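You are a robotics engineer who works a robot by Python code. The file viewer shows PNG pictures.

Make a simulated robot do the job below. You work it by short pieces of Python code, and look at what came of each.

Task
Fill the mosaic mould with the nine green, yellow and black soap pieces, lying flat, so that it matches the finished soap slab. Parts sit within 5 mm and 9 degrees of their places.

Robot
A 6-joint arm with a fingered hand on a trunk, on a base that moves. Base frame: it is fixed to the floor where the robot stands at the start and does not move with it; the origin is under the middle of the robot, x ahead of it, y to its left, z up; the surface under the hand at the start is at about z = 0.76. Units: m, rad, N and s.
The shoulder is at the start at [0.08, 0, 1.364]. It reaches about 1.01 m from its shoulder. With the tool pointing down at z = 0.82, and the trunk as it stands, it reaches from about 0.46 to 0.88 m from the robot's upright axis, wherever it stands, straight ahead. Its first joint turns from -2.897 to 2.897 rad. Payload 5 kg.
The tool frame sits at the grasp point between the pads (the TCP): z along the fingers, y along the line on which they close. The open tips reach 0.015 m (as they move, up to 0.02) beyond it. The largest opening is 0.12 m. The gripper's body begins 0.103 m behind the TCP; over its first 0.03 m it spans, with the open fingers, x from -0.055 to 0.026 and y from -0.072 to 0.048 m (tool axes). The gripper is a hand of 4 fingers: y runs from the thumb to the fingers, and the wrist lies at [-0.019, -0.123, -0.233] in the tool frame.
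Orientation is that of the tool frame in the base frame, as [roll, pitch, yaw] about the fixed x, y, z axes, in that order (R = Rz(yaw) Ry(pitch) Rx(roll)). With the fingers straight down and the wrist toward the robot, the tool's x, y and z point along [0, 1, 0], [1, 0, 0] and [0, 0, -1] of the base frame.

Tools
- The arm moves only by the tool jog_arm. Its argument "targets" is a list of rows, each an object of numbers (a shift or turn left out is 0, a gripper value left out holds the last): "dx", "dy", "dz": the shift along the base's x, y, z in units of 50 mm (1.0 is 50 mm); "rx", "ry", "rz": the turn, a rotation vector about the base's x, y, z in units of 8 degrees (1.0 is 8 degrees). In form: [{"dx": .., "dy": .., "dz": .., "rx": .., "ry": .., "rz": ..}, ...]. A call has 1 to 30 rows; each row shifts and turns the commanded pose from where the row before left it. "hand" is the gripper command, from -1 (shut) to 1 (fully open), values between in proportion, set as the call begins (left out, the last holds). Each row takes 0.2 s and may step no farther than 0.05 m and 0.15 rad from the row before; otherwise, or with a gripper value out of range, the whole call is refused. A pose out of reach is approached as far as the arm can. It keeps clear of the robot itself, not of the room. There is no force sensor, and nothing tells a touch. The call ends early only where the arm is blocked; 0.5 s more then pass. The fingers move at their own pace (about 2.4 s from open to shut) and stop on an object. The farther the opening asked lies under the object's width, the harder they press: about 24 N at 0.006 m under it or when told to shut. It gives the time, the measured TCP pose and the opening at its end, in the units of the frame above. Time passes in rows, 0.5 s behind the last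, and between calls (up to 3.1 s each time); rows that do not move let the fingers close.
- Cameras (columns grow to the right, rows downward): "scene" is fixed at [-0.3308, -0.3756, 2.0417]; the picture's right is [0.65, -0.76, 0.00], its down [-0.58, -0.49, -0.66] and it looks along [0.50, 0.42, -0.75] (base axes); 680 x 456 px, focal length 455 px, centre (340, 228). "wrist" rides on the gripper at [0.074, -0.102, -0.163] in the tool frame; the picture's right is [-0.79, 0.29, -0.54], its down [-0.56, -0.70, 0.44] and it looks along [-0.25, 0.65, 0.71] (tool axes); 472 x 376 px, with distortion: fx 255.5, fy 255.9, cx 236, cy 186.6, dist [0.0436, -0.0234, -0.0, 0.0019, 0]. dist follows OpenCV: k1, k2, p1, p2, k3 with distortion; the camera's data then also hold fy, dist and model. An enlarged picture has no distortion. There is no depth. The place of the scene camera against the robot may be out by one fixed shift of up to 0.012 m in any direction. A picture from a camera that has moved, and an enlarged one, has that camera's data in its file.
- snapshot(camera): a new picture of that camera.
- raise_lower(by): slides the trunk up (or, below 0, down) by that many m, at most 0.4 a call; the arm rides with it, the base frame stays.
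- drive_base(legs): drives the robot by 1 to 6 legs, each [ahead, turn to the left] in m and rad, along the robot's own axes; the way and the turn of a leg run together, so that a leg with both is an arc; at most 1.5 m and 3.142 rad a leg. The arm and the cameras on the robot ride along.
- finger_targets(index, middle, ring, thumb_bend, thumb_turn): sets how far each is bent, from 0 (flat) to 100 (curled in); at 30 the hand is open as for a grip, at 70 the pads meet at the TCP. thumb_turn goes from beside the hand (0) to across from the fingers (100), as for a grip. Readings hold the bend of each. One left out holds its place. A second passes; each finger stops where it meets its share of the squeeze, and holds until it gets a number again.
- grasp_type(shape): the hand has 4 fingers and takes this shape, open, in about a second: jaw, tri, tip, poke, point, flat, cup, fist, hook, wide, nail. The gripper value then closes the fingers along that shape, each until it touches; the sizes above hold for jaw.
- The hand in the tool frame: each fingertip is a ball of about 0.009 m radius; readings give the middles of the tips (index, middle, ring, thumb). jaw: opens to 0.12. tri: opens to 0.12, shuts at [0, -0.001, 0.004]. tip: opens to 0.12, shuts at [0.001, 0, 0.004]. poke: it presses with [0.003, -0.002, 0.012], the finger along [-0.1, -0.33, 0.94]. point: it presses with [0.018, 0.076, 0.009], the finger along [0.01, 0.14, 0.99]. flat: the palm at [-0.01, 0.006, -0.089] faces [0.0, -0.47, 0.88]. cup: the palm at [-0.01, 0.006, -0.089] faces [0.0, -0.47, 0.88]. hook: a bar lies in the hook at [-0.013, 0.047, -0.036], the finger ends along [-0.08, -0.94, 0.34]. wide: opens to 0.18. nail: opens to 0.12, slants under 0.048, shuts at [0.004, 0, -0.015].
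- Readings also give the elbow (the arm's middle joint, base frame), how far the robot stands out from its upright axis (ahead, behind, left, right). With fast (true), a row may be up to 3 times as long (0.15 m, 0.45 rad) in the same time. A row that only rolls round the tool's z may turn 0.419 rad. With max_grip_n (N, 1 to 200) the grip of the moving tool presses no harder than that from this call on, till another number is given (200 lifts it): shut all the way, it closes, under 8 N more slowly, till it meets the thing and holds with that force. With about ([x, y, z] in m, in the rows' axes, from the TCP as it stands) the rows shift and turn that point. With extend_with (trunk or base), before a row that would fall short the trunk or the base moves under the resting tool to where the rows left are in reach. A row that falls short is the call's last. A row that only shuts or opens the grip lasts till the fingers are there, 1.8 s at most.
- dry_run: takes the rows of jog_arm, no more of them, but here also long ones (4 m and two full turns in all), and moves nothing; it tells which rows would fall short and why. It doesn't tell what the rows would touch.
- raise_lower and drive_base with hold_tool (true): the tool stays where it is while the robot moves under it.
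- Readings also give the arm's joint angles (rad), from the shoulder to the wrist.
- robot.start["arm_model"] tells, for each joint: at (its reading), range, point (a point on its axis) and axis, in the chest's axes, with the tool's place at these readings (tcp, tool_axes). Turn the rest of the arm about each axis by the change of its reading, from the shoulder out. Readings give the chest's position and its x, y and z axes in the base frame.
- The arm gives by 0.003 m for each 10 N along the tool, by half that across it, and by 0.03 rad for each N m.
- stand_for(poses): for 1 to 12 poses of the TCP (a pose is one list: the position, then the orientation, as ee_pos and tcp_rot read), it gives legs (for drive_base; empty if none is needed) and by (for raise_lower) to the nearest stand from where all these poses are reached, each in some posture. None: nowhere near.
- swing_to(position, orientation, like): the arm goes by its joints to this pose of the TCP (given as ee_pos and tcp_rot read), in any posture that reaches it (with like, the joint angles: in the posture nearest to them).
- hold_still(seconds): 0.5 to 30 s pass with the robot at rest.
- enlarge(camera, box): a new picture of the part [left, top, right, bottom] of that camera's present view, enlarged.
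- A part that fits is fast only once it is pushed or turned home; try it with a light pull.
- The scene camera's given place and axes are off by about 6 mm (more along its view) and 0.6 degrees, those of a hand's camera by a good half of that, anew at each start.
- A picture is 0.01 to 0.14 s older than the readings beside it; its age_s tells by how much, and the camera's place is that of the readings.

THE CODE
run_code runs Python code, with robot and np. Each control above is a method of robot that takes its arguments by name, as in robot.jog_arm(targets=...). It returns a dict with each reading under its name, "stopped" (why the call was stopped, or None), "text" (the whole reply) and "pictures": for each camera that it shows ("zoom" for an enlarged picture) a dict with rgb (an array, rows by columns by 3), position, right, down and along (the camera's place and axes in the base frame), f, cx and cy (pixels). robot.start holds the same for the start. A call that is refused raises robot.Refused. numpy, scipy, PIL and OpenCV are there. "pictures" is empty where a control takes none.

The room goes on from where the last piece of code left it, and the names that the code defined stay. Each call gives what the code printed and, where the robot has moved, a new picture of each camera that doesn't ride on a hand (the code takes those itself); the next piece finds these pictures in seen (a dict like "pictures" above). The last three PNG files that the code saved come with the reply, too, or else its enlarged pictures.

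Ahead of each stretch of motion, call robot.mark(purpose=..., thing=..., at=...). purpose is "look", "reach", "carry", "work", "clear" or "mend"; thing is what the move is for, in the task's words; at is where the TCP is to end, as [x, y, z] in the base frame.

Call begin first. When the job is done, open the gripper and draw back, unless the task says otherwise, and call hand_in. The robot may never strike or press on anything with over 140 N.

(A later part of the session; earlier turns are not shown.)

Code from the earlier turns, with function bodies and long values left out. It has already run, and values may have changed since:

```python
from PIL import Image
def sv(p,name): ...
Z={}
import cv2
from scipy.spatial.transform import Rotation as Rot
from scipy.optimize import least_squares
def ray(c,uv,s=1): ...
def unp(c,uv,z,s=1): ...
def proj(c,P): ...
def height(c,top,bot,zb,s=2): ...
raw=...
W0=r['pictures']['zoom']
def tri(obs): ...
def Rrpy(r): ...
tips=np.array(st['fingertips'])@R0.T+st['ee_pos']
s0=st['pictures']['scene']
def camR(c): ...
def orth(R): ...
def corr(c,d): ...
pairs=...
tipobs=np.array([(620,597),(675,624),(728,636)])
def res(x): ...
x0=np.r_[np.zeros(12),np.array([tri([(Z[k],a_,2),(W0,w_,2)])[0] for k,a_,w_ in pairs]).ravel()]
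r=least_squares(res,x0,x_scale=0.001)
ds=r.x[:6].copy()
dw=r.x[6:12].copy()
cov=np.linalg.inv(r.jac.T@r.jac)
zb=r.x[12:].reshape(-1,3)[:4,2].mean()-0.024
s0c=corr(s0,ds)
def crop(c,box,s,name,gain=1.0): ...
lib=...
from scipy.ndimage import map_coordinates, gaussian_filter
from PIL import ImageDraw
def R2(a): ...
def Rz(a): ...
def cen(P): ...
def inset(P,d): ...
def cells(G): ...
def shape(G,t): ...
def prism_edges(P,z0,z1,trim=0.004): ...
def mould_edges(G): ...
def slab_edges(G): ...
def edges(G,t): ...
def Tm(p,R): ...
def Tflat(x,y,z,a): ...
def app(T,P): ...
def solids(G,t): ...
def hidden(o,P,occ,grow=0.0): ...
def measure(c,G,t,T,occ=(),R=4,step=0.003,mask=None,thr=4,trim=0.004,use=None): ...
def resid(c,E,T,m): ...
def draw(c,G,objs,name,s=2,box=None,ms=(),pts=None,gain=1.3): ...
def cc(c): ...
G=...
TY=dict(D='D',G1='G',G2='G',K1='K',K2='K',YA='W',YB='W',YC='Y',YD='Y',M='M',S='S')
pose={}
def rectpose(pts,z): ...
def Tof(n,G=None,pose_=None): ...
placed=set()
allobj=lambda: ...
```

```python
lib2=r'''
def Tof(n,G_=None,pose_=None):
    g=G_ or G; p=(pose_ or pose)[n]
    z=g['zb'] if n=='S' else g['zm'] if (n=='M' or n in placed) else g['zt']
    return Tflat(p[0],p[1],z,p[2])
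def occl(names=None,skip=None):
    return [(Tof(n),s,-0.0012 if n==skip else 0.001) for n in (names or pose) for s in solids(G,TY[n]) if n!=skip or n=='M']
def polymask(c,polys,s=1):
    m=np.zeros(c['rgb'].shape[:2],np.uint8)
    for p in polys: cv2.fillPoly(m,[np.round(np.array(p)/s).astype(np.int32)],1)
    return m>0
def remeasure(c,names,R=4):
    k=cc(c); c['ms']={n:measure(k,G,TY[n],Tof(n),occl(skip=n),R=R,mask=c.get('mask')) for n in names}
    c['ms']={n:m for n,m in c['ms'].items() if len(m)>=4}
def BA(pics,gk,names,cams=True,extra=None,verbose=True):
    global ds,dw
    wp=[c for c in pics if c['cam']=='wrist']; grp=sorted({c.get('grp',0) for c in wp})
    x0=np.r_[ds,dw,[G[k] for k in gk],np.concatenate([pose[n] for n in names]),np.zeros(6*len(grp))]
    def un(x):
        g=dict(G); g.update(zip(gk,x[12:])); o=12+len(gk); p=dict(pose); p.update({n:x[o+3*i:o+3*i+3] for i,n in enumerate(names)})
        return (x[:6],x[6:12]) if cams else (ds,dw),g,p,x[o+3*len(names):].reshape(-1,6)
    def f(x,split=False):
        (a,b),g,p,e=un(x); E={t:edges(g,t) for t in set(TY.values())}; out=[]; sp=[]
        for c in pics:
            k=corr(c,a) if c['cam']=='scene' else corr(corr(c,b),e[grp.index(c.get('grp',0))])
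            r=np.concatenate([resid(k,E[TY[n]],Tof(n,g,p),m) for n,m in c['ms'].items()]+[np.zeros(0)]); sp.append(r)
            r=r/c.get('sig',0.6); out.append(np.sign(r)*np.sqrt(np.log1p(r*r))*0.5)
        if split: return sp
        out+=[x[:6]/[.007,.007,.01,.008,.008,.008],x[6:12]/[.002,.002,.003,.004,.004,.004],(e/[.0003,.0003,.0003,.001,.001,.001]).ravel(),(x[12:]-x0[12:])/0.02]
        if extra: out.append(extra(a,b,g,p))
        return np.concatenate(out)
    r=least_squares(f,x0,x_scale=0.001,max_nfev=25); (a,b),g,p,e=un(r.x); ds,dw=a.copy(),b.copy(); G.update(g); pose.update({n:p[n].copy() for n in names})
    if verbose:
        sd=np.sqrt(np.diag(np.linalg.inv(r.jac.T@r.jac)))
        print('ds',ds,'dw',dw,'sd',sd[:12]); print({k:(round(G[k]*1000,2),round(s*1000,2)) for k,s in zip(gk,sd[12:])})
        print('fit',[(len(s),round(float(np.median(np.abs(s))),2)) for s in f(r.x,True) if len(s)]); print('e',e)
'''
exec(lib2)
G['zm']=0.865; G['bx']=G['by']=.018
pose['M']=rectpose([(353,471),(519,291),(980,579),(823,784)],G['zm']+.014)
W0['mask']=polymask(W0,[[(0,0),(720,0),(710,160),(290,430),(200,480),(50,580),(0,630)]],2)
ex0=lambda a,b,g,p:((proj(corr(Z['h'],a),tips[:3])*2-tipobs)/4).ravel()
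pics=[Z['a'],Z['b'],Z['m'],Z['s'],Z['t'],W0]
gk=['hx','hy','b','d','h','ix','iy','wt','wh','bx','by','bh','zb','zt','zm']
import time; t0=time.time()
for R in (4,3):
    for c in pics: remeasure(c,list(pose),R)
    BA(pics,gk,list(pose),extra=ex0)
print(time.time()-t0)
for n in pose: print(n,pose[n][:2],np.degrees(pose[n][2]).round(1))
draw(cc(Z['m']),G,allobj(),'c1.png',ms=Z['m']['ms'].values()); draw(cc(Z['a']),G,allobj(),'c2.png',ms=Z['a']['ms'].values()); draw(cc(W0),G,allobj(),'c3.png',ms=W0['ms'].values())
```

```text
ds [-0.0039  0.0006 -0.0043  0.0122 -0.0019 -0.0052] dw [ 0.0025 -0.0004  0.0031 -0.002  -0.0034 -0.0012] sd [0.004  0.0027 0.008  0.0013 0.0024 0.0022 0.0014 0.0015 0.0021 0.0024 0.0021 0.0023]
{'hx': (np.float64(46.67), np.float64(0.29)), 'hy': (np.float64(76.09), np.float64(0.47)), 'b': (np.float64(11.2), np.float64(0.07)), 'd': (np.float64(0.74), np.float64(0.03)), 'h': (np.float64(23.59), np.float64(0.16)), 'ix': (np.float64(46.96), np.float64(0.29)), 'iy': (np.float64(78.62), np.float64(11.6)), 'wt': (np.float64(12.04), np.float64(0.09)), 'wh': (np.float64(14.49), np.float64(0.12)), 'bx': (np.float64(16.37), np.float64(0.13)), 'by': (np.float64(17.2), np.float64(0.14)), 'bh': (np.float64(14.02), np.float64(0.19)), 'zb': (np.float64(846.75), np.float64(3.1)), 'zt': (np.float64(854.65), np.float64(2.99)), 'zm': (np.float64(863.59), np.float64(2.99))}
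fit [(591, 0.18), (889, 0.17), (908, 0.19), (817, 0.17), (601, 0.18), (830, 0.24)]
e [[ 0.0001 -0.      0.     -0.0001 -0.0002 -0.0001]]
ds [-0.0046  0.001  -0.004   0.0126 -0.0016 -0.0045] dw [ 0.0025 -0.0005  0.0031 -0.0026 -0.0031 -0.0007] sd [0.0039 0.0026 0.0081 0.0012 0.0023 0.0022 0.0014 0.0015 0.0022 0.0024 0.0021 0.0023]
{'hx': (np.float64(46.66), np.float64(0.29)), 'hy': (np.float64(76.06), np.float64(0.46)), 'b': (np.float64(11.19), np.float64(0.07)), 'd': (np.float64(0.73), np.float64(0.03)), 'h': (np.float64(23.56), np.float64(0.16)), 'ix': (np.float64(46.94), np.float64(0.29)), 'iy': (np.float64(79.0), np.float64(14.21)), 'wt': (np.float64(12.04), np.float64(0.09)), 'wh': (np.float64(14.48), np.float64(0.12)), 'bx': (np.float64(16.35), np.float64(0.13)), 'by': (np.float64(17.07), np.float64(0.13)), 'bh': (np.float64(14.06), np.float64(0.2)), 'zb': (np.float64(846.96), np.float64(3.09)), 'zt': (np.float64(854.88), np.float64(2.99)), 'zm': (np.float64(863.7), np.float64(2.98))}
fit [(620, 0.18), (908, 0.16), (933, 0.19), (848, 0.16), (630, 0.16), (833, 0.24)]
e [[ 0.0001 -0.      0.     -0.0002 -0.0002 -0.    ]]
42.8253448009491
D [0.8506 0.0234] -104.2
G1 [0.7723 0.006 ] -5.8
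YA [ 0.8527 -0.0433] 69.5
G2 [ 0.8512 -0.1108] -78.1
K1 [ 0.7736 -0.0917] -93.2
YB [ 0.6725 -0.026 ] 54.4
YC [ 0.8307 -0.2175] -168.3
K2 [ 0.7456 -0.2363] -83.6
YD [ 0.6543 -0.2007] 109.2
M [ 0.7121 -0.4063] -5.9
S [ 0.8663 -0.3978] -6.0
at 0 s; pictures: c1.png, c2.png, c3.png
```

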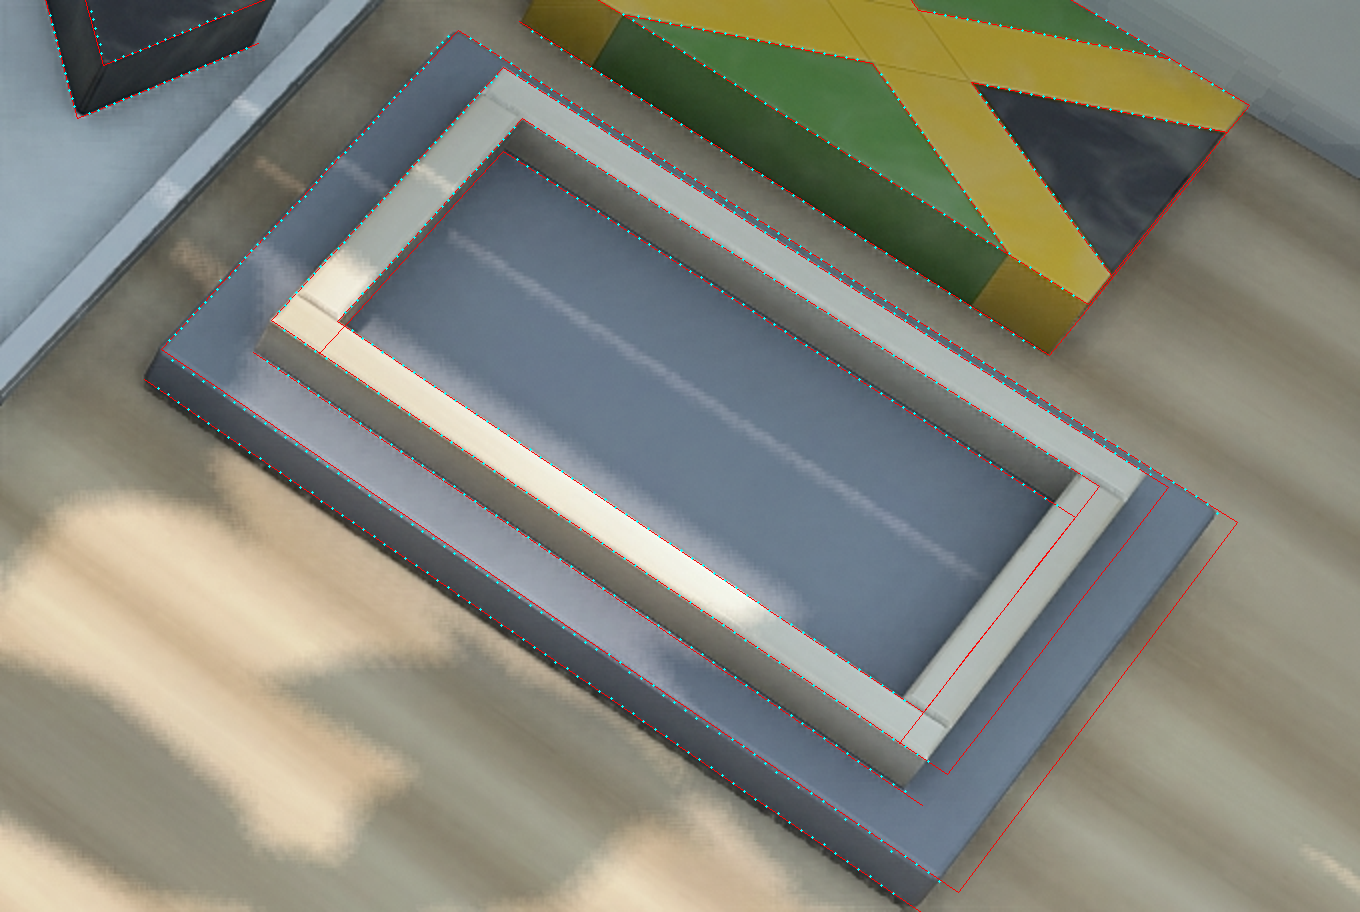

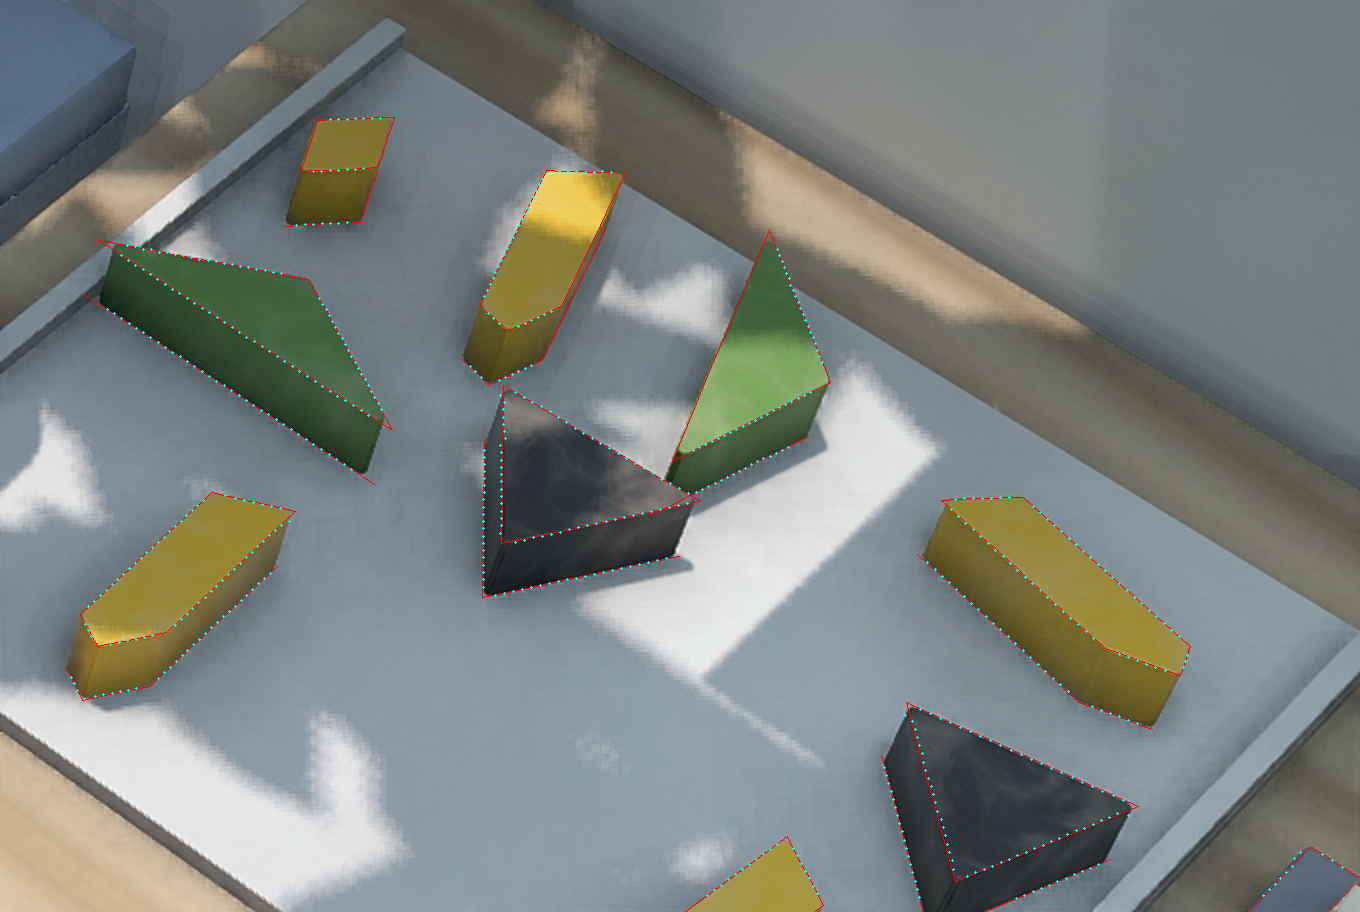

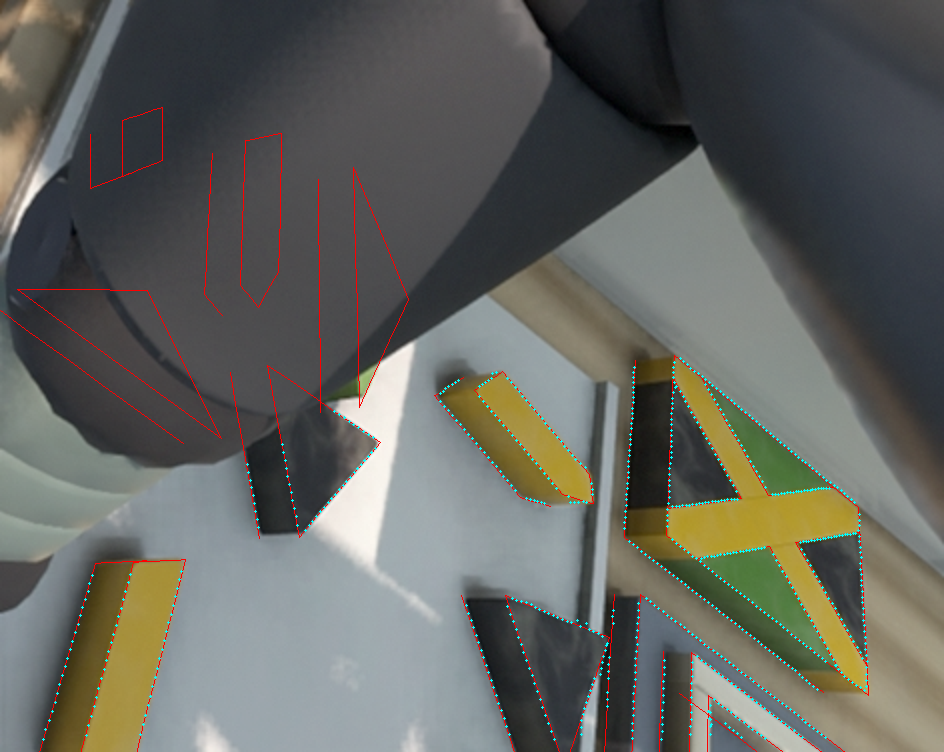

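```python
dy=G['iy']-0.0765; G['iy']=0.0765; pose['M'][:2]+=R2(pose['M'][2])@[0,dy]
for c in pics: remeasure(c,list(pose),3)
BA(pics,gk,list(pose),extra=ex0)
print(pose['M'])
draw(cc(Z['m']),G,allobj(),'c1.png',ms=Z['m']['ms'].values())
kin=r'''
AM=robot.start['arm_model']; JI=[0,1,3,4,5,6]
qa=np.array(AM['at'])[JI]; qlim=np.array(AM['range'])[JI]; JP=np.array(AM['point'])[JI]; JA=np.array(AM['axis'])[JI]; JA/=np.linalg.norm(JA,axis=1)[:,None]
T0=Tm(AM['tcp'],orth(np.array(AM['tool_axes']).T))
def rod(a,t):
    K=np.array([[0,-a[2],a[1]],[a[2],0,-a[0]],[-a[1],a[0],0]]); return np.eye(3)+np.sin(t)*K+(1-np.cos(t))*K@K
def fk(q):
    T=np.eye(4); P=[]; A=[]
    for i in range(6):
        P.append(app(T,JP[i])); A.append(T[:3,:3]@JA[i]); R=rod(JA[i],q[i]-qa[i]); T=T@Tm(JP[i]-R@JP[i],R)
    return T@T0,np.array(P),np.array(A)
def ik(Tc,q,it=60):
    q=q.copy()
    for _ in range(it):
        T,P,A=fk(q); e=np.r_[Tc[:3,3]-T[:3,3],0.3*Rot.from_matrix(Tc[:3,:3]@T[:3,:3].T).as_rotvec()]
        if np.linalg.norm(e)<1e-4: break
        J=np.r_[np.cross(A,T[:3,3]-P).T,0.3*A.T]; dq=J.T@np.linalg.solve(J@J.T+1e-4*np.eye(6),e); q+=dq*min(1,0.3/np.abs(dq).max())
    return q,np.linalg.norm(e),P
def Rdown(psi): return Rz(psi)@np.array([[0,1,0],[1,0,0],[0,0,-1.]])
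'''
exec(kin)
print(fk(qa)[1])
def chk(bx,by,bh,cz,p,psi):
    C=Tm([bx,by,cz],Rz(bh)); Ci=np.linalg.inv(C); q=qa.copy(); rad=np.arctan2(p[1]-by,p[0]-bx)
    for ps in np.linspace(rad,psi,4): q,e,P=ik(Ci@Tm(p,Rdown(ps)),q)
    return q,e,app(C,P)
d2=np.radians
tasks=[('G1',-6),('G2',102),('G2',-78),('K1',57),('K1',-63),('K2',-53.5),('K2',66.5),('YA',-79),('YA',101),('YB',86),('YB',-94),('YC',-20),('YD',77),('YD',-103),('D',43),('D',-72),('M',26),('M',-37),('M',-6)]
for cfg in [(0.08,0,0,1.364),(0.12,-0.05,-0.2,1.42)]:
    print(cfg)
    for n,ps in tasks:
        q,e,P=chk(*cfg,np.r_[pose[n][:2],0.88],d2(ps)); print(n,ps,q.round(2),round(e,4),'elbow',P[2].round(2),'margin',np.minimum(q-qlim[:,0],qlim[:,1]-q).min().round(2))
```

```text
ds [-0.0047  0.0009 -0.0039  0.0126 -0.0015 -0.0043] dw [ 0.0025 -0.0005  0.0031 -0.0028 -0.003  -0.0006] sd [0.0039 0.0026 0.0081 0.0012 0.0023 0.0022 0.0014 0.0015 0.0022 0.0024 0.0021 0.0023]
{'hx': (np.float64(46.65), np.float64(0.29)), 'hy': (np.float64(76.05), np.float64(0.46)), 'b': (np.float64(11.18), np.float64(0.07)), 'd': (np.float64(0.73), np.float64(0.03)), 'h': (np.float64(23.55), np.float64(0.16)), 'ix': (np.float64(46.93), np.float64(0.29)), 'iy': (np.float64(76.9), np.float64(14.22)), 'wt': (np.float64(12.04), np.float64(0.09)), 'wh': (np.float64(14.48), np.float64(0.12)), 'bx': (np.float64(16.34), np.float64(0.13)), 'by': (np.float64(17.06), np.float64(0.13)), 'bh': (np.float64(14.05), np.float64(0.19)), 'zb': (np.float64(847.1), np.float64(3.09)), 'zt': (np.float64(855.02), np.float64(2.99)), 'zm': (np.float64(863.84), np.float64(2.98))}
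fit [(620, 0.18), (908, 0.17), (926, 0.19), (844, 0.17), (630, 0.16), (835, 0.24)]
e [[ 0.0001 -0.      0.     -0.0002 -0.0002 -0.    ]]
[ 0.712  -0.4042 -0.1028]
[[ 0.0798 -0.0001  0.1051]
 [ 0.0799 -0.0001  0.0001]
 [ 0.3737  0.1144 -0.2603]
 [ 0.4549  0.1461 -0.1847]
 [ 0.5609  0.1874  0.0165]
 [ 0.6031  0.1874 -0.0394]]
(0.08, 0, 0, 1.364)
G1 -6 [ 0.    0.33  1.72 -0.06 -1.4   0.09] 0.0 elbow [ 0.33 -0.    0.99] margin 0.6
G2 102 [ 0.3   1.28 -0.05  0.53 -1.53 -2.19] 0.0509 elbow [ 0.53 -0.11  1.23] margin -0.09
G2 -78 [-0.01  0.75  1.   -0.63 -1.59  1.31] 0.0 elbow [0.46 0.   1.09] margin 0.42
K1 57 [ 0.35  0.6   1.26  0.63 -1.68 -1.21] 0.0 elbow [ 0.41 -0.09  1.05] margin 0.33
K1 -63 [-0.02  0.45  1.52 -0.57 -1.64  0.98] 0.0 elbow [0.37 0.   1.01] margin 0.36
K2 -53.5 [ 0.29  0.4   1.61 -0.37 -1.47  0.58] 0.0 elbow [ 0.35 -0.06  1.  ] margin 0.53
K2 66.5 [ 0.57  0.79  0.91  0.65 -1.78 -1.62] 0.0001 elbow [ 0.43 -0.17  1.11] margin 0.23
YA -79 [-0.11  0.77  0.95 -0.65 -1.64  1.42] 0.0 elbow [0.47 0.04 1.1 ] margin 0.36
YA 101 [ 0.21  1.19  0.13  0.56 -1.58 -2.05] 0.0417 elbow [ 0.52 -0.08  1.2 ] margin 0.1
YB 86 [ 0.28  0.46  1.51  0.71 -2.01 -1.48] 0.0 elbow [ 0.37 -0.06  1.02] margin -0.0
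YB -94 [-0.19  0.38  1.64 -0.73 -2.08  1.49] 0.0 elbow [0.34 0.04 1.  ] margin -0.07
YC -20 [ 0.34  0.56  1.35 -0.01 -1.26  0.01] 0.0001 elbow [ 0.39 -0.08  1.04] margin 0.75
YD 77 [ 0.59  0.56  1.34  0.69 -2.05 -1.65] 0.0 elbow [ 0.37 -0.14  1.04] margin -0.04
YD -103 [ 0.15  0.38  1.64 -0.71 -1.97  1.34] 0.0 elbow [ 0.34 -0.03  1.  ] margin 0.04
D 43 [ 0.12  0.66  1.16  0.49 -1.39 -0.85] 0.0 elbow [ 0.44 -0.03  1.07] margin 0.61
D -72 [-0.21  0.75  0.99 -0.64 -1.64  1.38] 0.0 elbow [0.46 0.06 1.09] margin 0.36
M 26 [ 0.81  0.78  0.94  0.61 -1.51 -1.24] 0.0 elbow [ 0.37 -0.23  1.1 ] margin 0.5
M -37 [ 0.66  0.5   1.44  0.01 -1.29 -0.02] 0.0001 elbow [ 0.34 -0.14  1.03] margin 0.71
M -6 [ 0.76  0.59  1.29  0.39 -1.36 -0.64] 0.0 elbow [ 0.35 -0.18  1.05] margin 0.65
(0.12, -0.05, -0.2, 1.42)
G1 -6 [-0.34  0.21  1.72 -0.15 -1.3   0.24] 0.0 elbow [ 0.32 -0.05  1.03] margin 0.71
G2 102 [ 0.03  1.03  0.29  0.56 -1.61 -2.07] 0.0288 elbow [ 0.58 -0.15  1.3 ] margin 0.26
G2 -78 [-0.32  0.63  1.06 -0.64 -1.61  1.43] 0.0 elbow [ 0.47 -0.03  1.11] margin 0.4
K1 57 [ 0.06  0.43  1.4   0.61 -1.59 -1.17] 0.0 elbow [ 0.4  -0.12  1.07] margin 0.42
K1 -63 [-0.35  0.34  1.53 -0.61 -1.63  1.14] 0.0 elbow [ 0.37 -0.04  1.05] margin 0.38
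K2 -53.5 [-0.02  0.24  1.68 -0.43 -1.43  0.71] 0.0001 elbow [ 0.33 -0.09  1.03] margin 0.58
K2 66.5 [ 0.31  0.56  1.17  0.66 -1.76 -1.56] 0.0 elbow [ 0.42 -0.19  1.1 ] margin 0.25
YA -79 [-0.42  0.68  0.96 -0.65 -1.65  1.55] 0.0001 elbow [ 0.48 -0.    1.13] margin 0.36
YA 101 [-0.07  0.98  0.39  0.6  -1.59 -1.95] 0.0163 elbow [ 0.58 -0.12  1.28] margin 0.35
YB 86 [-0.03  0.3   1.59  0.68 -1.89 -1.45] 0.0 elbow [ 0.35 -0.09  1.04] margin 0.12
YB -94 [-0.54  0.3   1.59 -0.68 -2.07  1.7 ] 0.0 elbow [ 0.35 -0.01  1.04] margin -0.06
YC -20 [ 0.05  0.38  1.46 -0.07 -1.21  0.11] 0.0 elbow [ 0.38 -0.11  1.06] margin 0.8
YD 77 [ 0.32  0.36  1.5   0.68 -1.98 -1.63] 0.0 elbow [ 0.35 -0.16  1.05] margin 0.03
YD -103 [-0.18  0.23  1.69 -0.69 -1.97  1.51] 0.0 elbow [ 0.33 -0.07  1.03] margin 0.04
D 43 [-0.18  0.52  1.25  0.45 -1.3  -0.78] 0.0001 elbow [ 0.43 -0.07  1.09] margin 0.71
D -72 [-0.52  0.68  0.96 -0.65 -1.63  1.54] 0.0 elbow [0.47 0.03 1.13] margin 0.38
M 26 [ 0.58  0.53  1.22  0.61 -1.52 -1.19] 0.0 elbow [ 0.37 -0.23  1.09] margin 0.48
M -37 [ 0.41  0.3   1.59 -0.03 -1.25  0.04] 0.0 elbow [ 0.33 -0.16  1.04] margin 0.76
M -6 [ 0.52  0.37  1.49  0.37 -1.32 -0.61] 0.0 elbow [ 0.34 -0.19  1.05] margin 0.68
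at 0 s; pictures: c1.png
```

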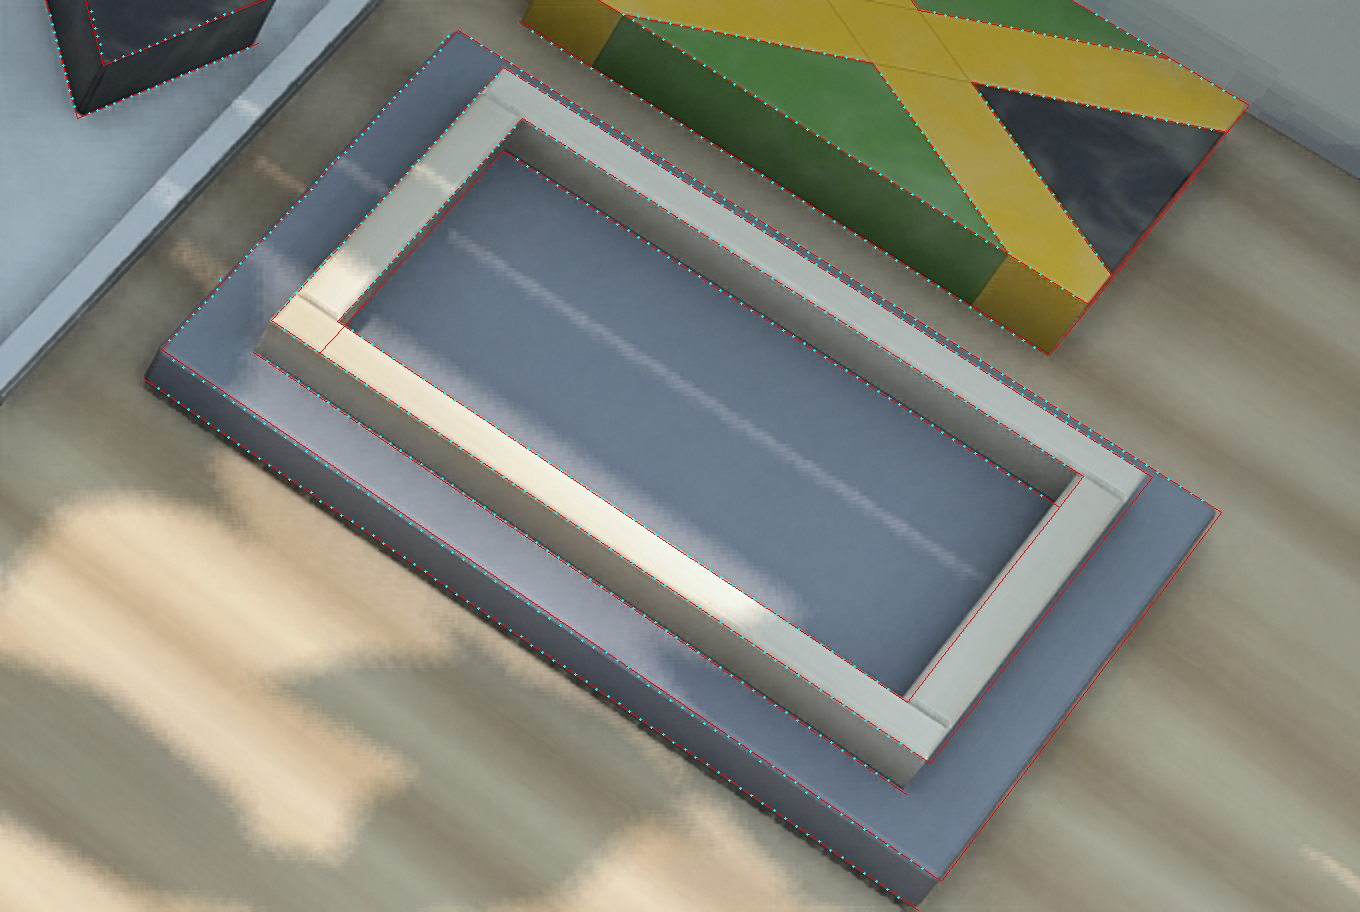

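```python
lib=lib.replace("if max(f1,f2)<0.12 or abs(f1)<0.06: continue","if max(f1,f2)<0.12 or 0.012<f1<0.06: continue"); exec(lib); exec(lib2)
dy=G['iy']-0.0763; G['iy']=0.0763; pose['M'][:2]+=R2(pose['M'][2])@[0,dy]
for c in pics: remeasure(c,list(pose),3)
BA(pics,gk,list(pose),extra=ex0)
def Rlean(psi,ly=0,lx=0): return Rdown(psi)@Rot.from_euler('y',ly).as_matrix()@Rot.from_euler('x',lx).as_matrix()
def chk(bx,by,bh,cz,p,psi,ly=0):
    C=Tm([bx,by,cz],Rz(bh)); Ci=np.linalg.inv(C); q=np.array([0,.4,1.5,0,-1.4,0]); rad=np.arctan2(p[1]-by,p[0]-bx)
    for ps in np.linspace(rad,psi,3): q,e,P=ik(Ci@Tm(p,Rlean(ps,ly)),q,25)
    return min(np.minimum(q-qlim[:,0],qlim[:,1]-q).min(),q[2]-0.45) if e<1e-3 else -1, app(C,P)[2,2]
tk=[('G2',102,0),('G2',102,8),('G2',102,-8),('YA',-79,0),('YB',86,0),('YB',-94,0),('YD',77,0),('YD',-103,0),('MR',26,0)]
pp=dict(pose); pp['MR']=pose['M']+[0.02,-0.045,0]
print(tk)
for bx,bh in [(0.08,0),(0.11,0),(0.11,-0.15),(0.13,-0.15)]:
  for cz in (1.28,1.364,1.42,1.48):
    o=[[chk(bx,bx*np.tan(bh/2),bh,cz,np.r_[pp[n][:2],z],d2(ps),d2(ly)) for z in (0.878,0.92)] for n,ps,ly in tk]
    print(bx,bh,cz,np.array(o)[:,:,0].min(1).round(2),np.array(o)[:,:,1].min().round(2))
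r=robot.enlarge(camera='scene',box=[280,250,560,456]); crop(r['pictures']['zoom'],(0,0,680,456),2,'c1.png',1.8); Zb=r['pictures']['zoom']; Zb['cam']='scene'
```

```text
ds [-0.0046  0.0005 -0.0037  0.0125 -0.0017 -0.0039] dw [ 0.0024 -0.0005  0.0028 -0.0027 -0.0032 -0.0004] sd [0.0038 0.0026 0.008  0.0012 0.0022 0.0021 0.0014 0.0015 0.0021 0.0024 0.0021 0.0023]
{'hx': (np.float64(46.64), np.float64(0.29)), 'hy': (np.float64(76.04), np.float64(0.46)), 'b': (np.float64(11.17), np.float64(0.07)), 'd': (np.float64(0.7), np.float64(0.03)), 'h': (np.float64(23.52), np.float64(0.16)), 'ix': (np.float64(46.92), np.float64(0.29)), 'iy': (np.float64(76.26), np.float64(0.45)), 'wt': (np.float64(12.02), np.float64(0.09)), 'wh': (np.float64(14.5), np.float64(0.12)), 'bx': (np.float64(16.36), np.float64(0.13)), 'by': (np.float64(17.1), np.float64(0.12)), 'bh': (np.float64(14.03), np.float64(0.19)), 'zb': (np.float64(846.87), np.float64(3.05)), 'zt': (np.float64(854.85), np.float64(2.96)), 'zm': (np.float64(863.62), np.float64(2.95))}
fit [(668, 0.18), (919, 0.17), (1040, 0.18), (863, 0.17), (678, 0.16), (839, 0.25)]
e [[ 0.0001 -0.      0.     -0.0002 -0.0002 -0.    ]]
[('G2', 102, 0), ('G2', 102, 8), ('G2', 102, -8), ('YA', -79, 0), ('YB', 86, 0), ('YB', -94, 0), ('YD', 77, 0), ('YD', -103, 0), ('MR', 26, 0)]
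0.08 0 1.28 [-1.   -1.   -1.    0.13 -0.22 -0.29 -0.26 -0.19  0.33] 0.93
0.08 0 1.364 [-1.   -1.   -1.    0.28 -0.08 -0.15 -0.12 -0.04  0.01] 1.0
0.08 0 1.42 [-1.   -1.   -1.    0.3   0.03 -0.04 -0.01  0.07 -1.  ] 1.05
0.08 0 1.48 [-1.   -1.   -1.   -0.24  0.16  0.09  0.12  0.2  -1.  ] 1.11
0.11 0 1.28 [-1.   -1.    0.03  0.06 -0.26 -0.32 -0.31 -0.22  0.29] 0.92
0.11 0 1.364 [-1.   -1.   -1.    0.21 -0.12 -0.18 -0.17 -0.06  0.27] 0.99
0.11 0 1.42 [-1.   -1.   -1.    0.33 -0.01 -0.07 -0.06  0.05 -0.06] 1.04
0.11 0 1.48 [-1.   -1.   -1.    0.29  0.11  0.05  0.07  0.17 -1.  ] 1.09
0.11 -0.15 1.28 [-1.   -1.    0.03  0.05 -0.25 -0.34 -0.3  -0.24  0.26] 0.92
0.11 -0.15 1.364 [-1.   -1.   -0.24  0.2  -0.1  -0.2  -0.16 -0.09  0.4 ] 0.99
0.11 -0.15 1.42 [-1.   -1.   -1.    0.31  0.01 -0.09 -0.06  0.02  0.18] 1.04
0.11 -0.15 1.48 [-1.   -1.   -1.    0.25  0.13  0.03  0.07  0.15 -1.  ] 1.09
0.13 -0.15 1.28 [-0.03 -1.   -0.04  0.01 -0.27 -0.37 -0.33 -0.26  0.22] 0.91
0.13 -0.15 1.364 [-1.   -1.    0.12  0.16 -0.13 -0.23 -0.2  -0.11  0.37] 0.98
0.13 -0.15 1.42 [-1.   -1.   -1.    0.27 -0.02 -0.12 -0.09  0.01  0.32] 1.03
0.13 -0.15 1.48 [-1.   -1.   -1.    0.41  0.11  0.01  0.04  0.13 -0.11] 1.09
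at 0 s; pictures: c1.png
```

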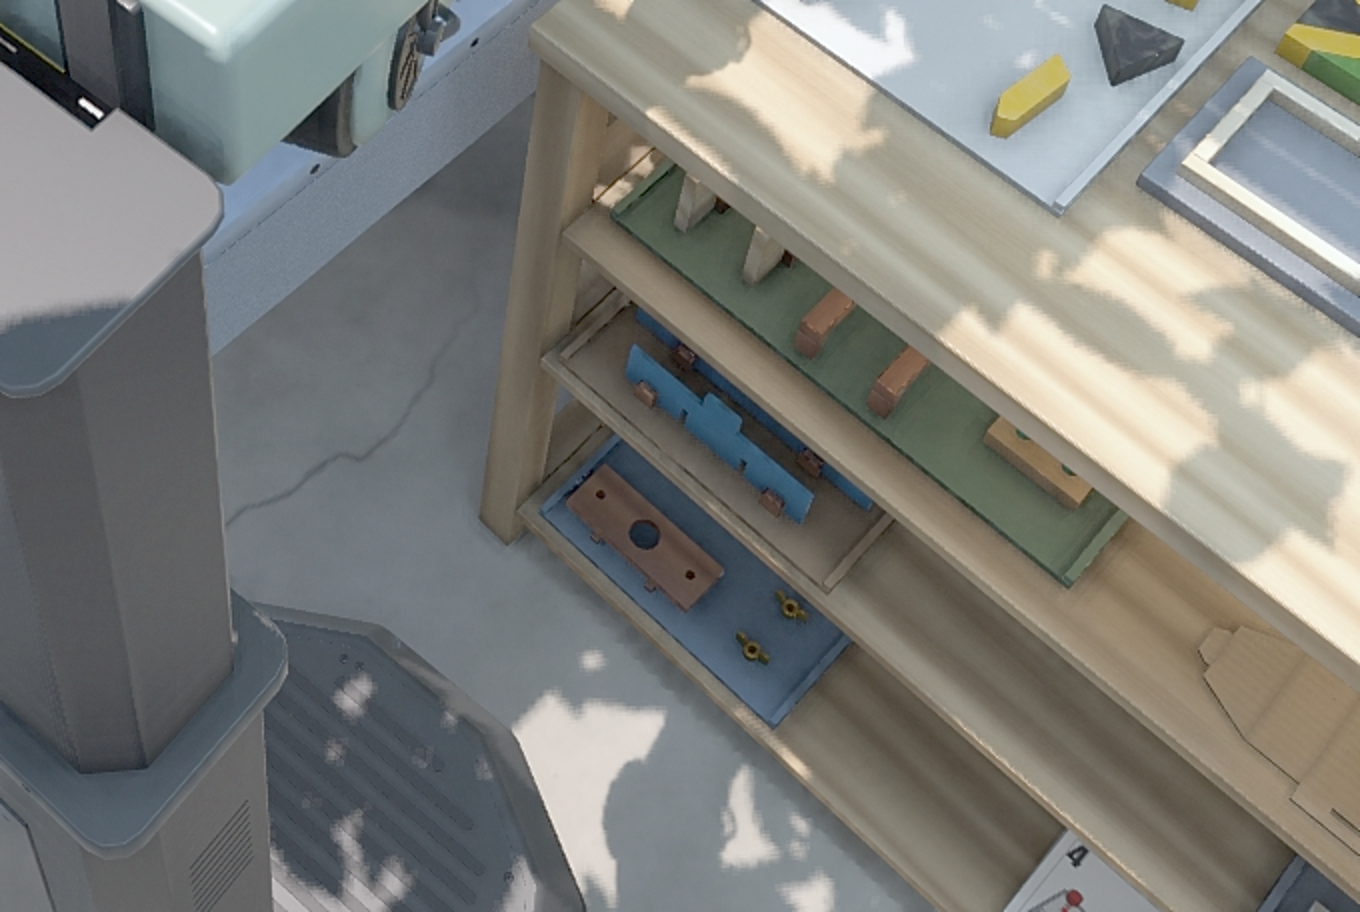

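```python
mot=r'''
from scipy.spatial.transform import Slerp
def meas(r): return np.array(r['ee_pos']),Rrpy(r['tcp_rot'])
def rows_of(P,Rs):
    rows=[]; p,R=cmd
    for q,S in zip(P,Rs):
        d=(q-p)/0.05; w=Rot.from_matrix(S@R.T).as_rotvec()/np.radians(8)
        rows.append(dict(zip(('dx','dy','dz','rx','ry','rz'),map(float,np.r_[d,w])))); p,R=q,S
    return rows
def plan(wps,R=None,turn=(0,1),v=0.04,vend=None,blend=0.04):
    "flowing path through wps; the turn to R is done over the given part of the way"
    P=[cmd[0]]+[np.array(w,float) for w in wps]; R=cmd[1] if R is None else R; D=[P[0]]
    for i in range(1,len(P)-1):
        a,b=P[i-1]-P[i],P[i+1]-P[i]; la,lb=np.linalg.norm(a),np.linalg.norm(b)
        A=P[i]+a/la*min(blend,la*0.5); B=P[i]+b/lb*min(blend,lb*0.5); D+=list(np.linspace(D[-1],A,30)[1:])
        D+=[(1-t)**2*A+2*t*(1-t)*P[i]+t*t*B for t in np.linspace(0,1,20)[1:]]
    D=np.array(D+list(np.linspace(D[-1],P[-1],40)[1:])); ds_=np.linalg.norm(np.diff(D,axis=0),axis=1)+1e-9; s=np.r_[0,np.cumsum(ds_)]
    f=np.clip((s/s[-1]-turn[0])/(turn[1]-turn[0]),0,1); w=Rot.from_matrix(R@cmd[1].T).as_rotvec()
    vv=np.minimum(v,np.minimum(0.010+0.6*s[1:],(vend or 0.010)+0.6*(s[-1]-s[1:])))
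    t=np.r_[0,np.cumsum(np.maximum(ds_/vv,np.diff(f)*np.linalg.norm(w)/0.135))]; N=int(np.ceil(t[-1])); tt=np.linspace(0,t[-1],N+1)[1:]
    Q=np.stack([np.interp(tt,t,D[:,k]) for k in range(3)],1); F=np.interp(tt,t,f)
    return Q,[Rot.from_rotvec(w*x).as_matrix()@cmd[1] for x in F]
LOG=[]
def show(r):
    global last
    last=r; p,R=meas(r); LOG.append((cmd[0].copy(),cmd[1].copy(),r['text']))
    print('t',r['time_s'],'stopped',r['stopped'],'pos',p,'err mm',((p-cmd[0])*1000).round(1),'rot err',Rot.from_matrix(R@cmd[1].T).as_rotvec().round(3),'open',r['opening'],'bend',r['bend'],'\n tips',(np.array(r['fingertips'])*1000).round(1).tolist(),'q',r['joint angles'],'chest',r['chest position'])
def run(Q,Rs,op=None,pad=0,**kw):
    global cmd
    rows=rows_of(Q,Rs)+[dict(dx=0.)]*pad
    if op is not None: kw['hand']=float(np.clip(op/0.06-1,-1,1))
    r=robot.jog_arm(targets=rows,**kw)
    if len(Q): cmd=(np.array(Q[-1]),Rs[-1])
    show(r)
    if r['stopped']: print(r['text']); raise RuntimeError('stopped')
    return r
def dry(Q,Rs): print(len(Q),robot.dry_run(targets=rows_of(Q,Rs))['text'])
grp=0
def wshot(box=None):
    r=robot.snapshot(camera='wrist') if box is None else robot.enlarge(camera='wrist',box=[float(x) for x in box])
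    c=r['pictures']['wrist' if box is None else 'zoom']; c['cam']='wrist'; c['grp']=len(LOG); c['rd']=last; c['cmd']=cmd; return c
def sshot(P,w=113):
    u=proj(cc(s0),P)[0]; h=w*456/680; c=robot.enlarge(camera='scene',box=[float(x) for x in (u[0]-w/2,u[1]-h/2,u[0]+w/2,u[1]+h/2)])['pictures']['zoom']; c['cam']='scene'; c['rd']=last; c['cmd']=cmd; return c
def tipsW(r):
    p,R=meas(r); return np.array(r['fingertips'])@R.T+p
'''
exec(mot)
cmd=(np.array([0.6832,0.207,1.1478]),Rdown(0.0)); last=robot.start
tgt=np.array([0.772,0.003,0.965]); pre=Rz(0.15)@(tgt-[0.1295,-0.0097,0]); print(pre)
Q,Rs=plan([pre],Rdown(d2(-5.8)+0.15)); dry(Q,Rs)
print(robot.jog_arm.__doc__ if robot.jog_arm.__doc__ else '')
```

```text
[0.6334 0.1086 0.965 ]
8 every row is in reach
fingertips at the last pose, as now bent (base frame): [[0.702, 0.12, 0.96], [0.704, 0.098, 0.959], [0.705, 0.076, 0.964], [0.565, 0.105, 0.962]]
at 0 s; pictures: scene
```

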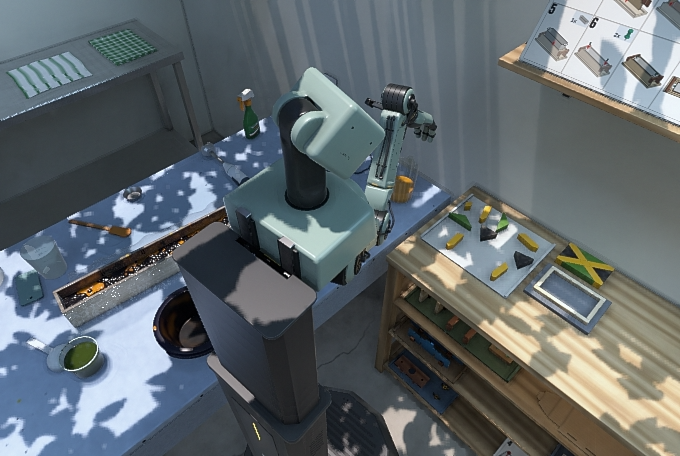

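```python
robot.mark(purpose='reach',thing='green soap piece',at=[0.772,0.003,0.878])
r=robot.grasp_type(shape='tri'); show(r)
r=run(Q,Rs,op=0.044)
print(r['text'])
w1=wshot(); w1z=wshot([60,100,400,376]); sv(w1,'c1.png')
draw(cc(w1z),G,allobj(),'c2.png',s=3,pts=tipsW(last))
h1=sshot(cmd[0]); draw(cc(h1),G,allobj(),'c3.png',pts=tipsW(last))
```

```text
t 0.9 stopped None pos [0.6831 0.2066 1.1478] err mm [-0.1 -0.4  0. ] rot err [ 0.001 -0.003 -0.002] open 0.1188 bend [31.0, 30.0, 94.0, 30.0, 97.0] 
 tips [[11.7, 67.6, 3.9], [-11.6, 68.7, 5.4], [-33.6, -8.3, -63.1], [-0.1, -70.0, 2.2]] q [-0.372, 0.785, 0.0, 1.841, -0.243, -2.004, 0.199] chest [-0.0009, 0.0008, 1.3643]
t 3.0 stopped None pos [0.6326 0.1086 0.9642] err mm [-0.8  0.  -0.8] rot err [ 0.001 -0.002 -0.002] open 0.0451 bend [56.0, 56.0, 95.0, 55.0, 100.0] 
 tips [[11.0, 31.0, 4.2], [-11.4, 30.3, 4.8], [-32.6, -8.0, -65.2], [-1.3, -32.3, 3.0]] q [-0.188, 0.323, 0.0, 2.012, -0.086, -1.693, 0.105] chest [-0.0009, 0.0006, 1.3644]
time_s: 3.0
ee_pos: [0.6326, 0.1086, 0.9642]
tcp_rot: [3.14, -0.001, 1.618]
opening: 0.0451
shape: tri
bend: [56.0, 56.0, 95.0, 55.0, 100.0]
fingertips: [[0.011, 0.031, 0.0042], [-0.0114, 0.0303, 0.0048], [-0.0326, -0.008, -0.0652], [-0.0013, -0.0323, 0.003]]
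joint angles: [-0.188, 0.323, 0.0, 2.012, -0.086, -1.693, 0.105]
elbow: [0.2449, 0.0313, 0.9928]
joints allow a turn about the tool's z of: [1.047, -1.396]
trunk travel left (down, up): [-0.643, 0.197]
robot x, y, heading: [-0.0001, 0.0034, -0.001]
stands out: [0.709, 0.296, 0.338, 0.338]
chest position: [-0.0009, 0.0006, 1.3644]
chest axes: [[1.0, 0.0, -0.0001], [0.0, 1.0, 0.0001], [0.0001, -0.0001, 1.0]]
at 3 s; pictures: scene, c1.png, c2.png, c3.png
```

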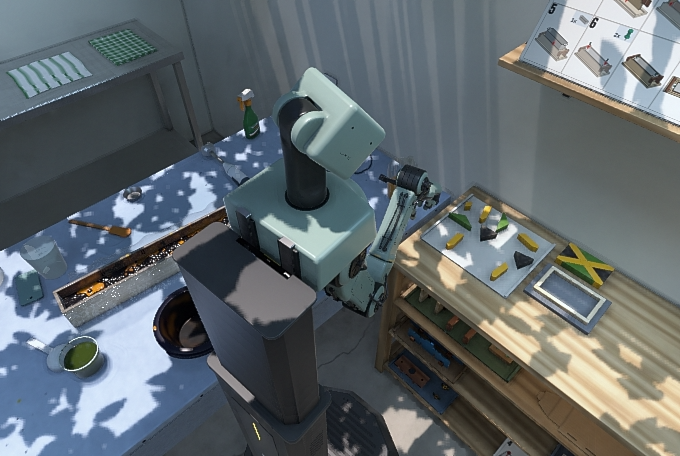

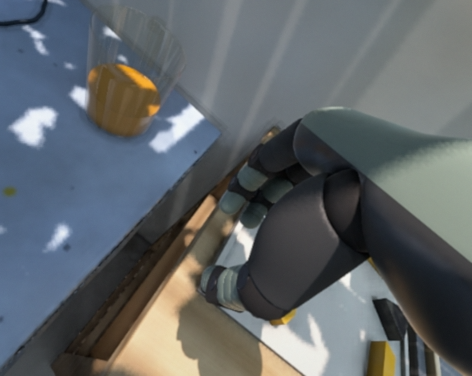

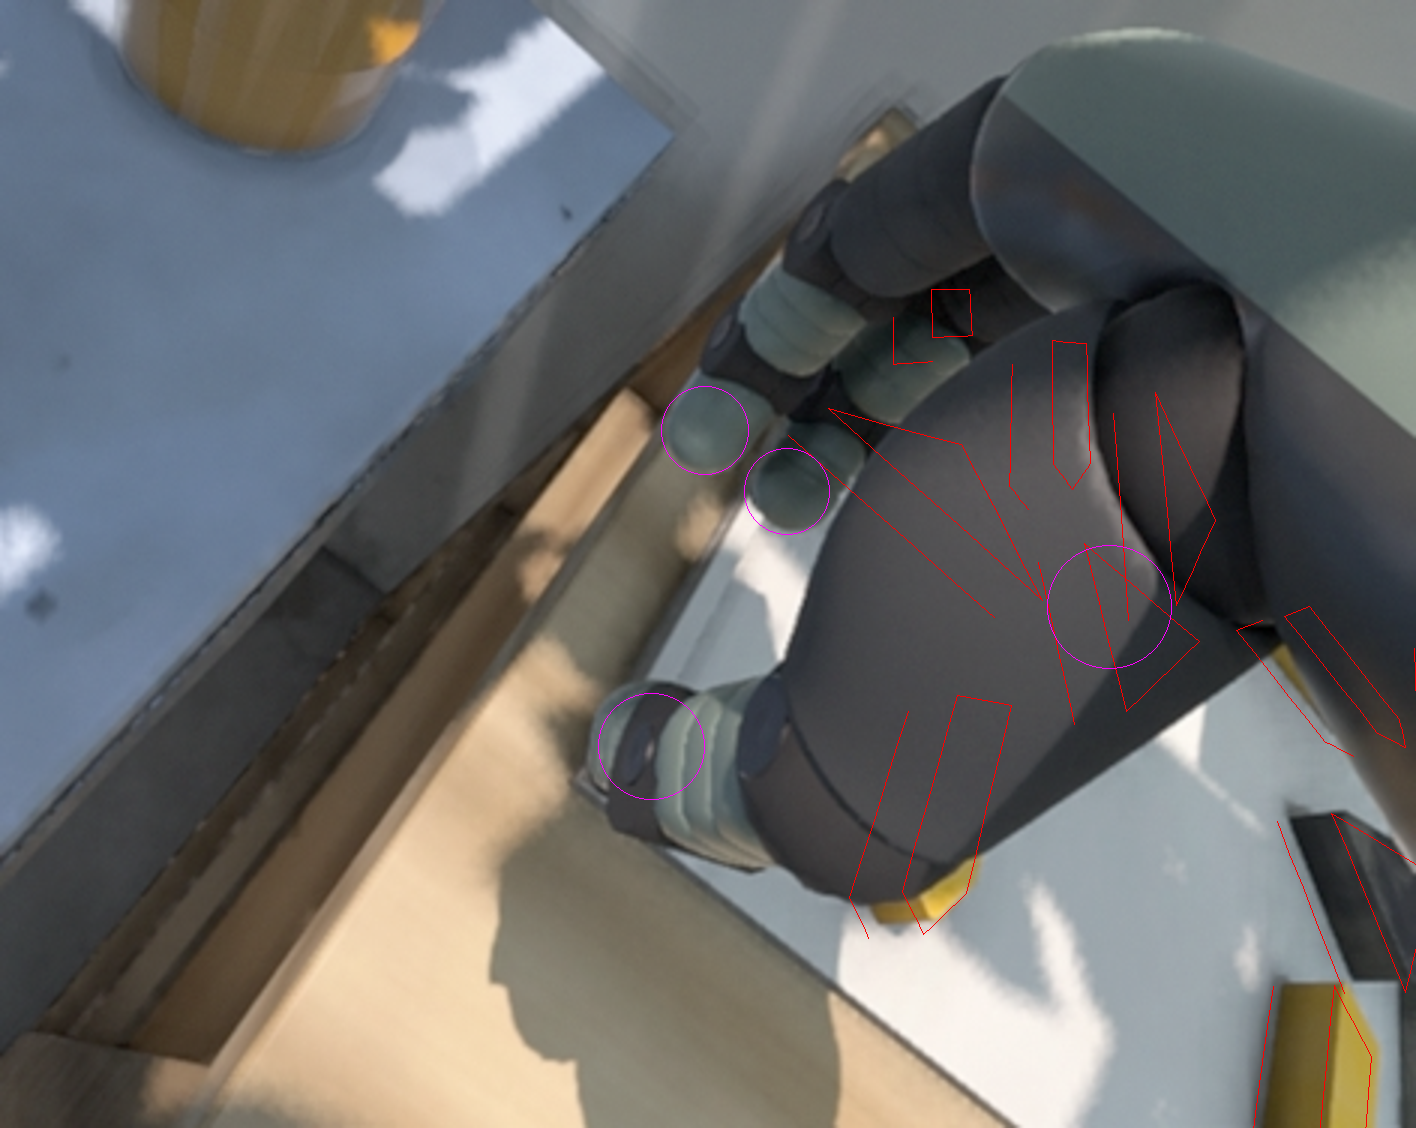

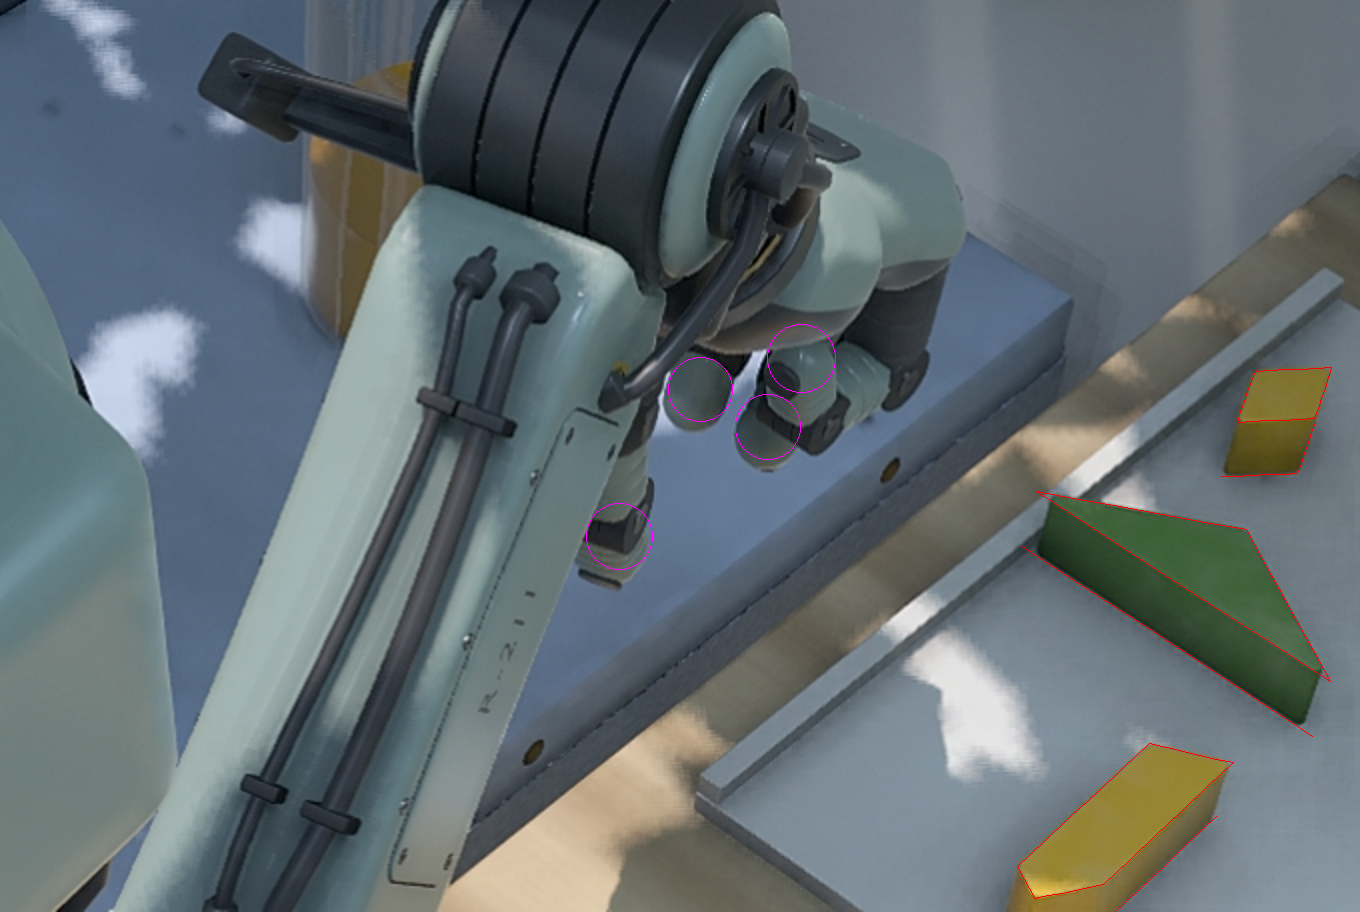

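```python
w1b=wshot([322,256,472,376])
r=robot.drive_base(legs=[[0.13,-0.15]]); print(r['text']); 
p,R=meas(r); cmd=(p,R); show(r)
w2=wshot(); w2z=wshot([132,105,472,376]); 
draw(cc(w1b),G,allobj(),'c1.png',s=2)
draw(cc(w2z),G,allobj(),'c2.png',s=3,pts=tipsW(last)[[0,1,3]])
h2=sshot(cmd[0]-[0,0.02,0.03]); draw(cc(h2),G,allobj(),'c3.png',pts=tipsW(last)[[0,1,3]])
```

```text
time_s: 4.9
ee_pos: [0.7694, 0.0017, 0.9657]
tcp_rot: [3.14, 0.0, 1.467]
opening: 0.0445
shape: tri
bend: [55.0, 56.0, 95.0, 54.0, 100.0]
fingertips: [[0.011, 0.0308, 0.0048], [-0.0118, 0.0309, 0.0046], [-0.0326, -0.008, -0.0652], [0.0002, -0.0325, 0.0032]]
joint angles: [-0.19, 0.325, 0.0, 2.011, -0.086, -1.693, 0.105]
elbow: [0.3754, -0.0178, 0.99]
trunk travel left (down, up): [-0.643, 0.197]
robot x, y, heading: [0.1229, -0.0085, -0.151]
stands out: [0.709, 0.296, 0.338, 0.338]
chest position: [0.1266, -0.009, 1.3635]
chest axes: [[0.9885, -0.1513, 0.0009], [0.1513, 0.9885, -0.0002], [-0.0009, 0.0003, 1.0]]
t 4.9 stopped None pos [0.7694 0.0017 0.9657] err mm [0. 0. 0.] rot err [0. 0. 0.] open 0.0445 bend [55.0, 56.0, 95.0, 54.0, 100.0] 
 tips [[11.0, 30.8, 4.8], [-11.8, 30.9, 4.6], [-32.6, -8.0, -65.2], [0.2, -32.5, 3.2]] q [-0.19, 0.325, 0.0, 2.011, -0.086, -1.693, 0.105] chest [0.1266, -0.009, 1.3635]
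at 5 s; pictures: scene, c1.png, c2.png, c3.png
```

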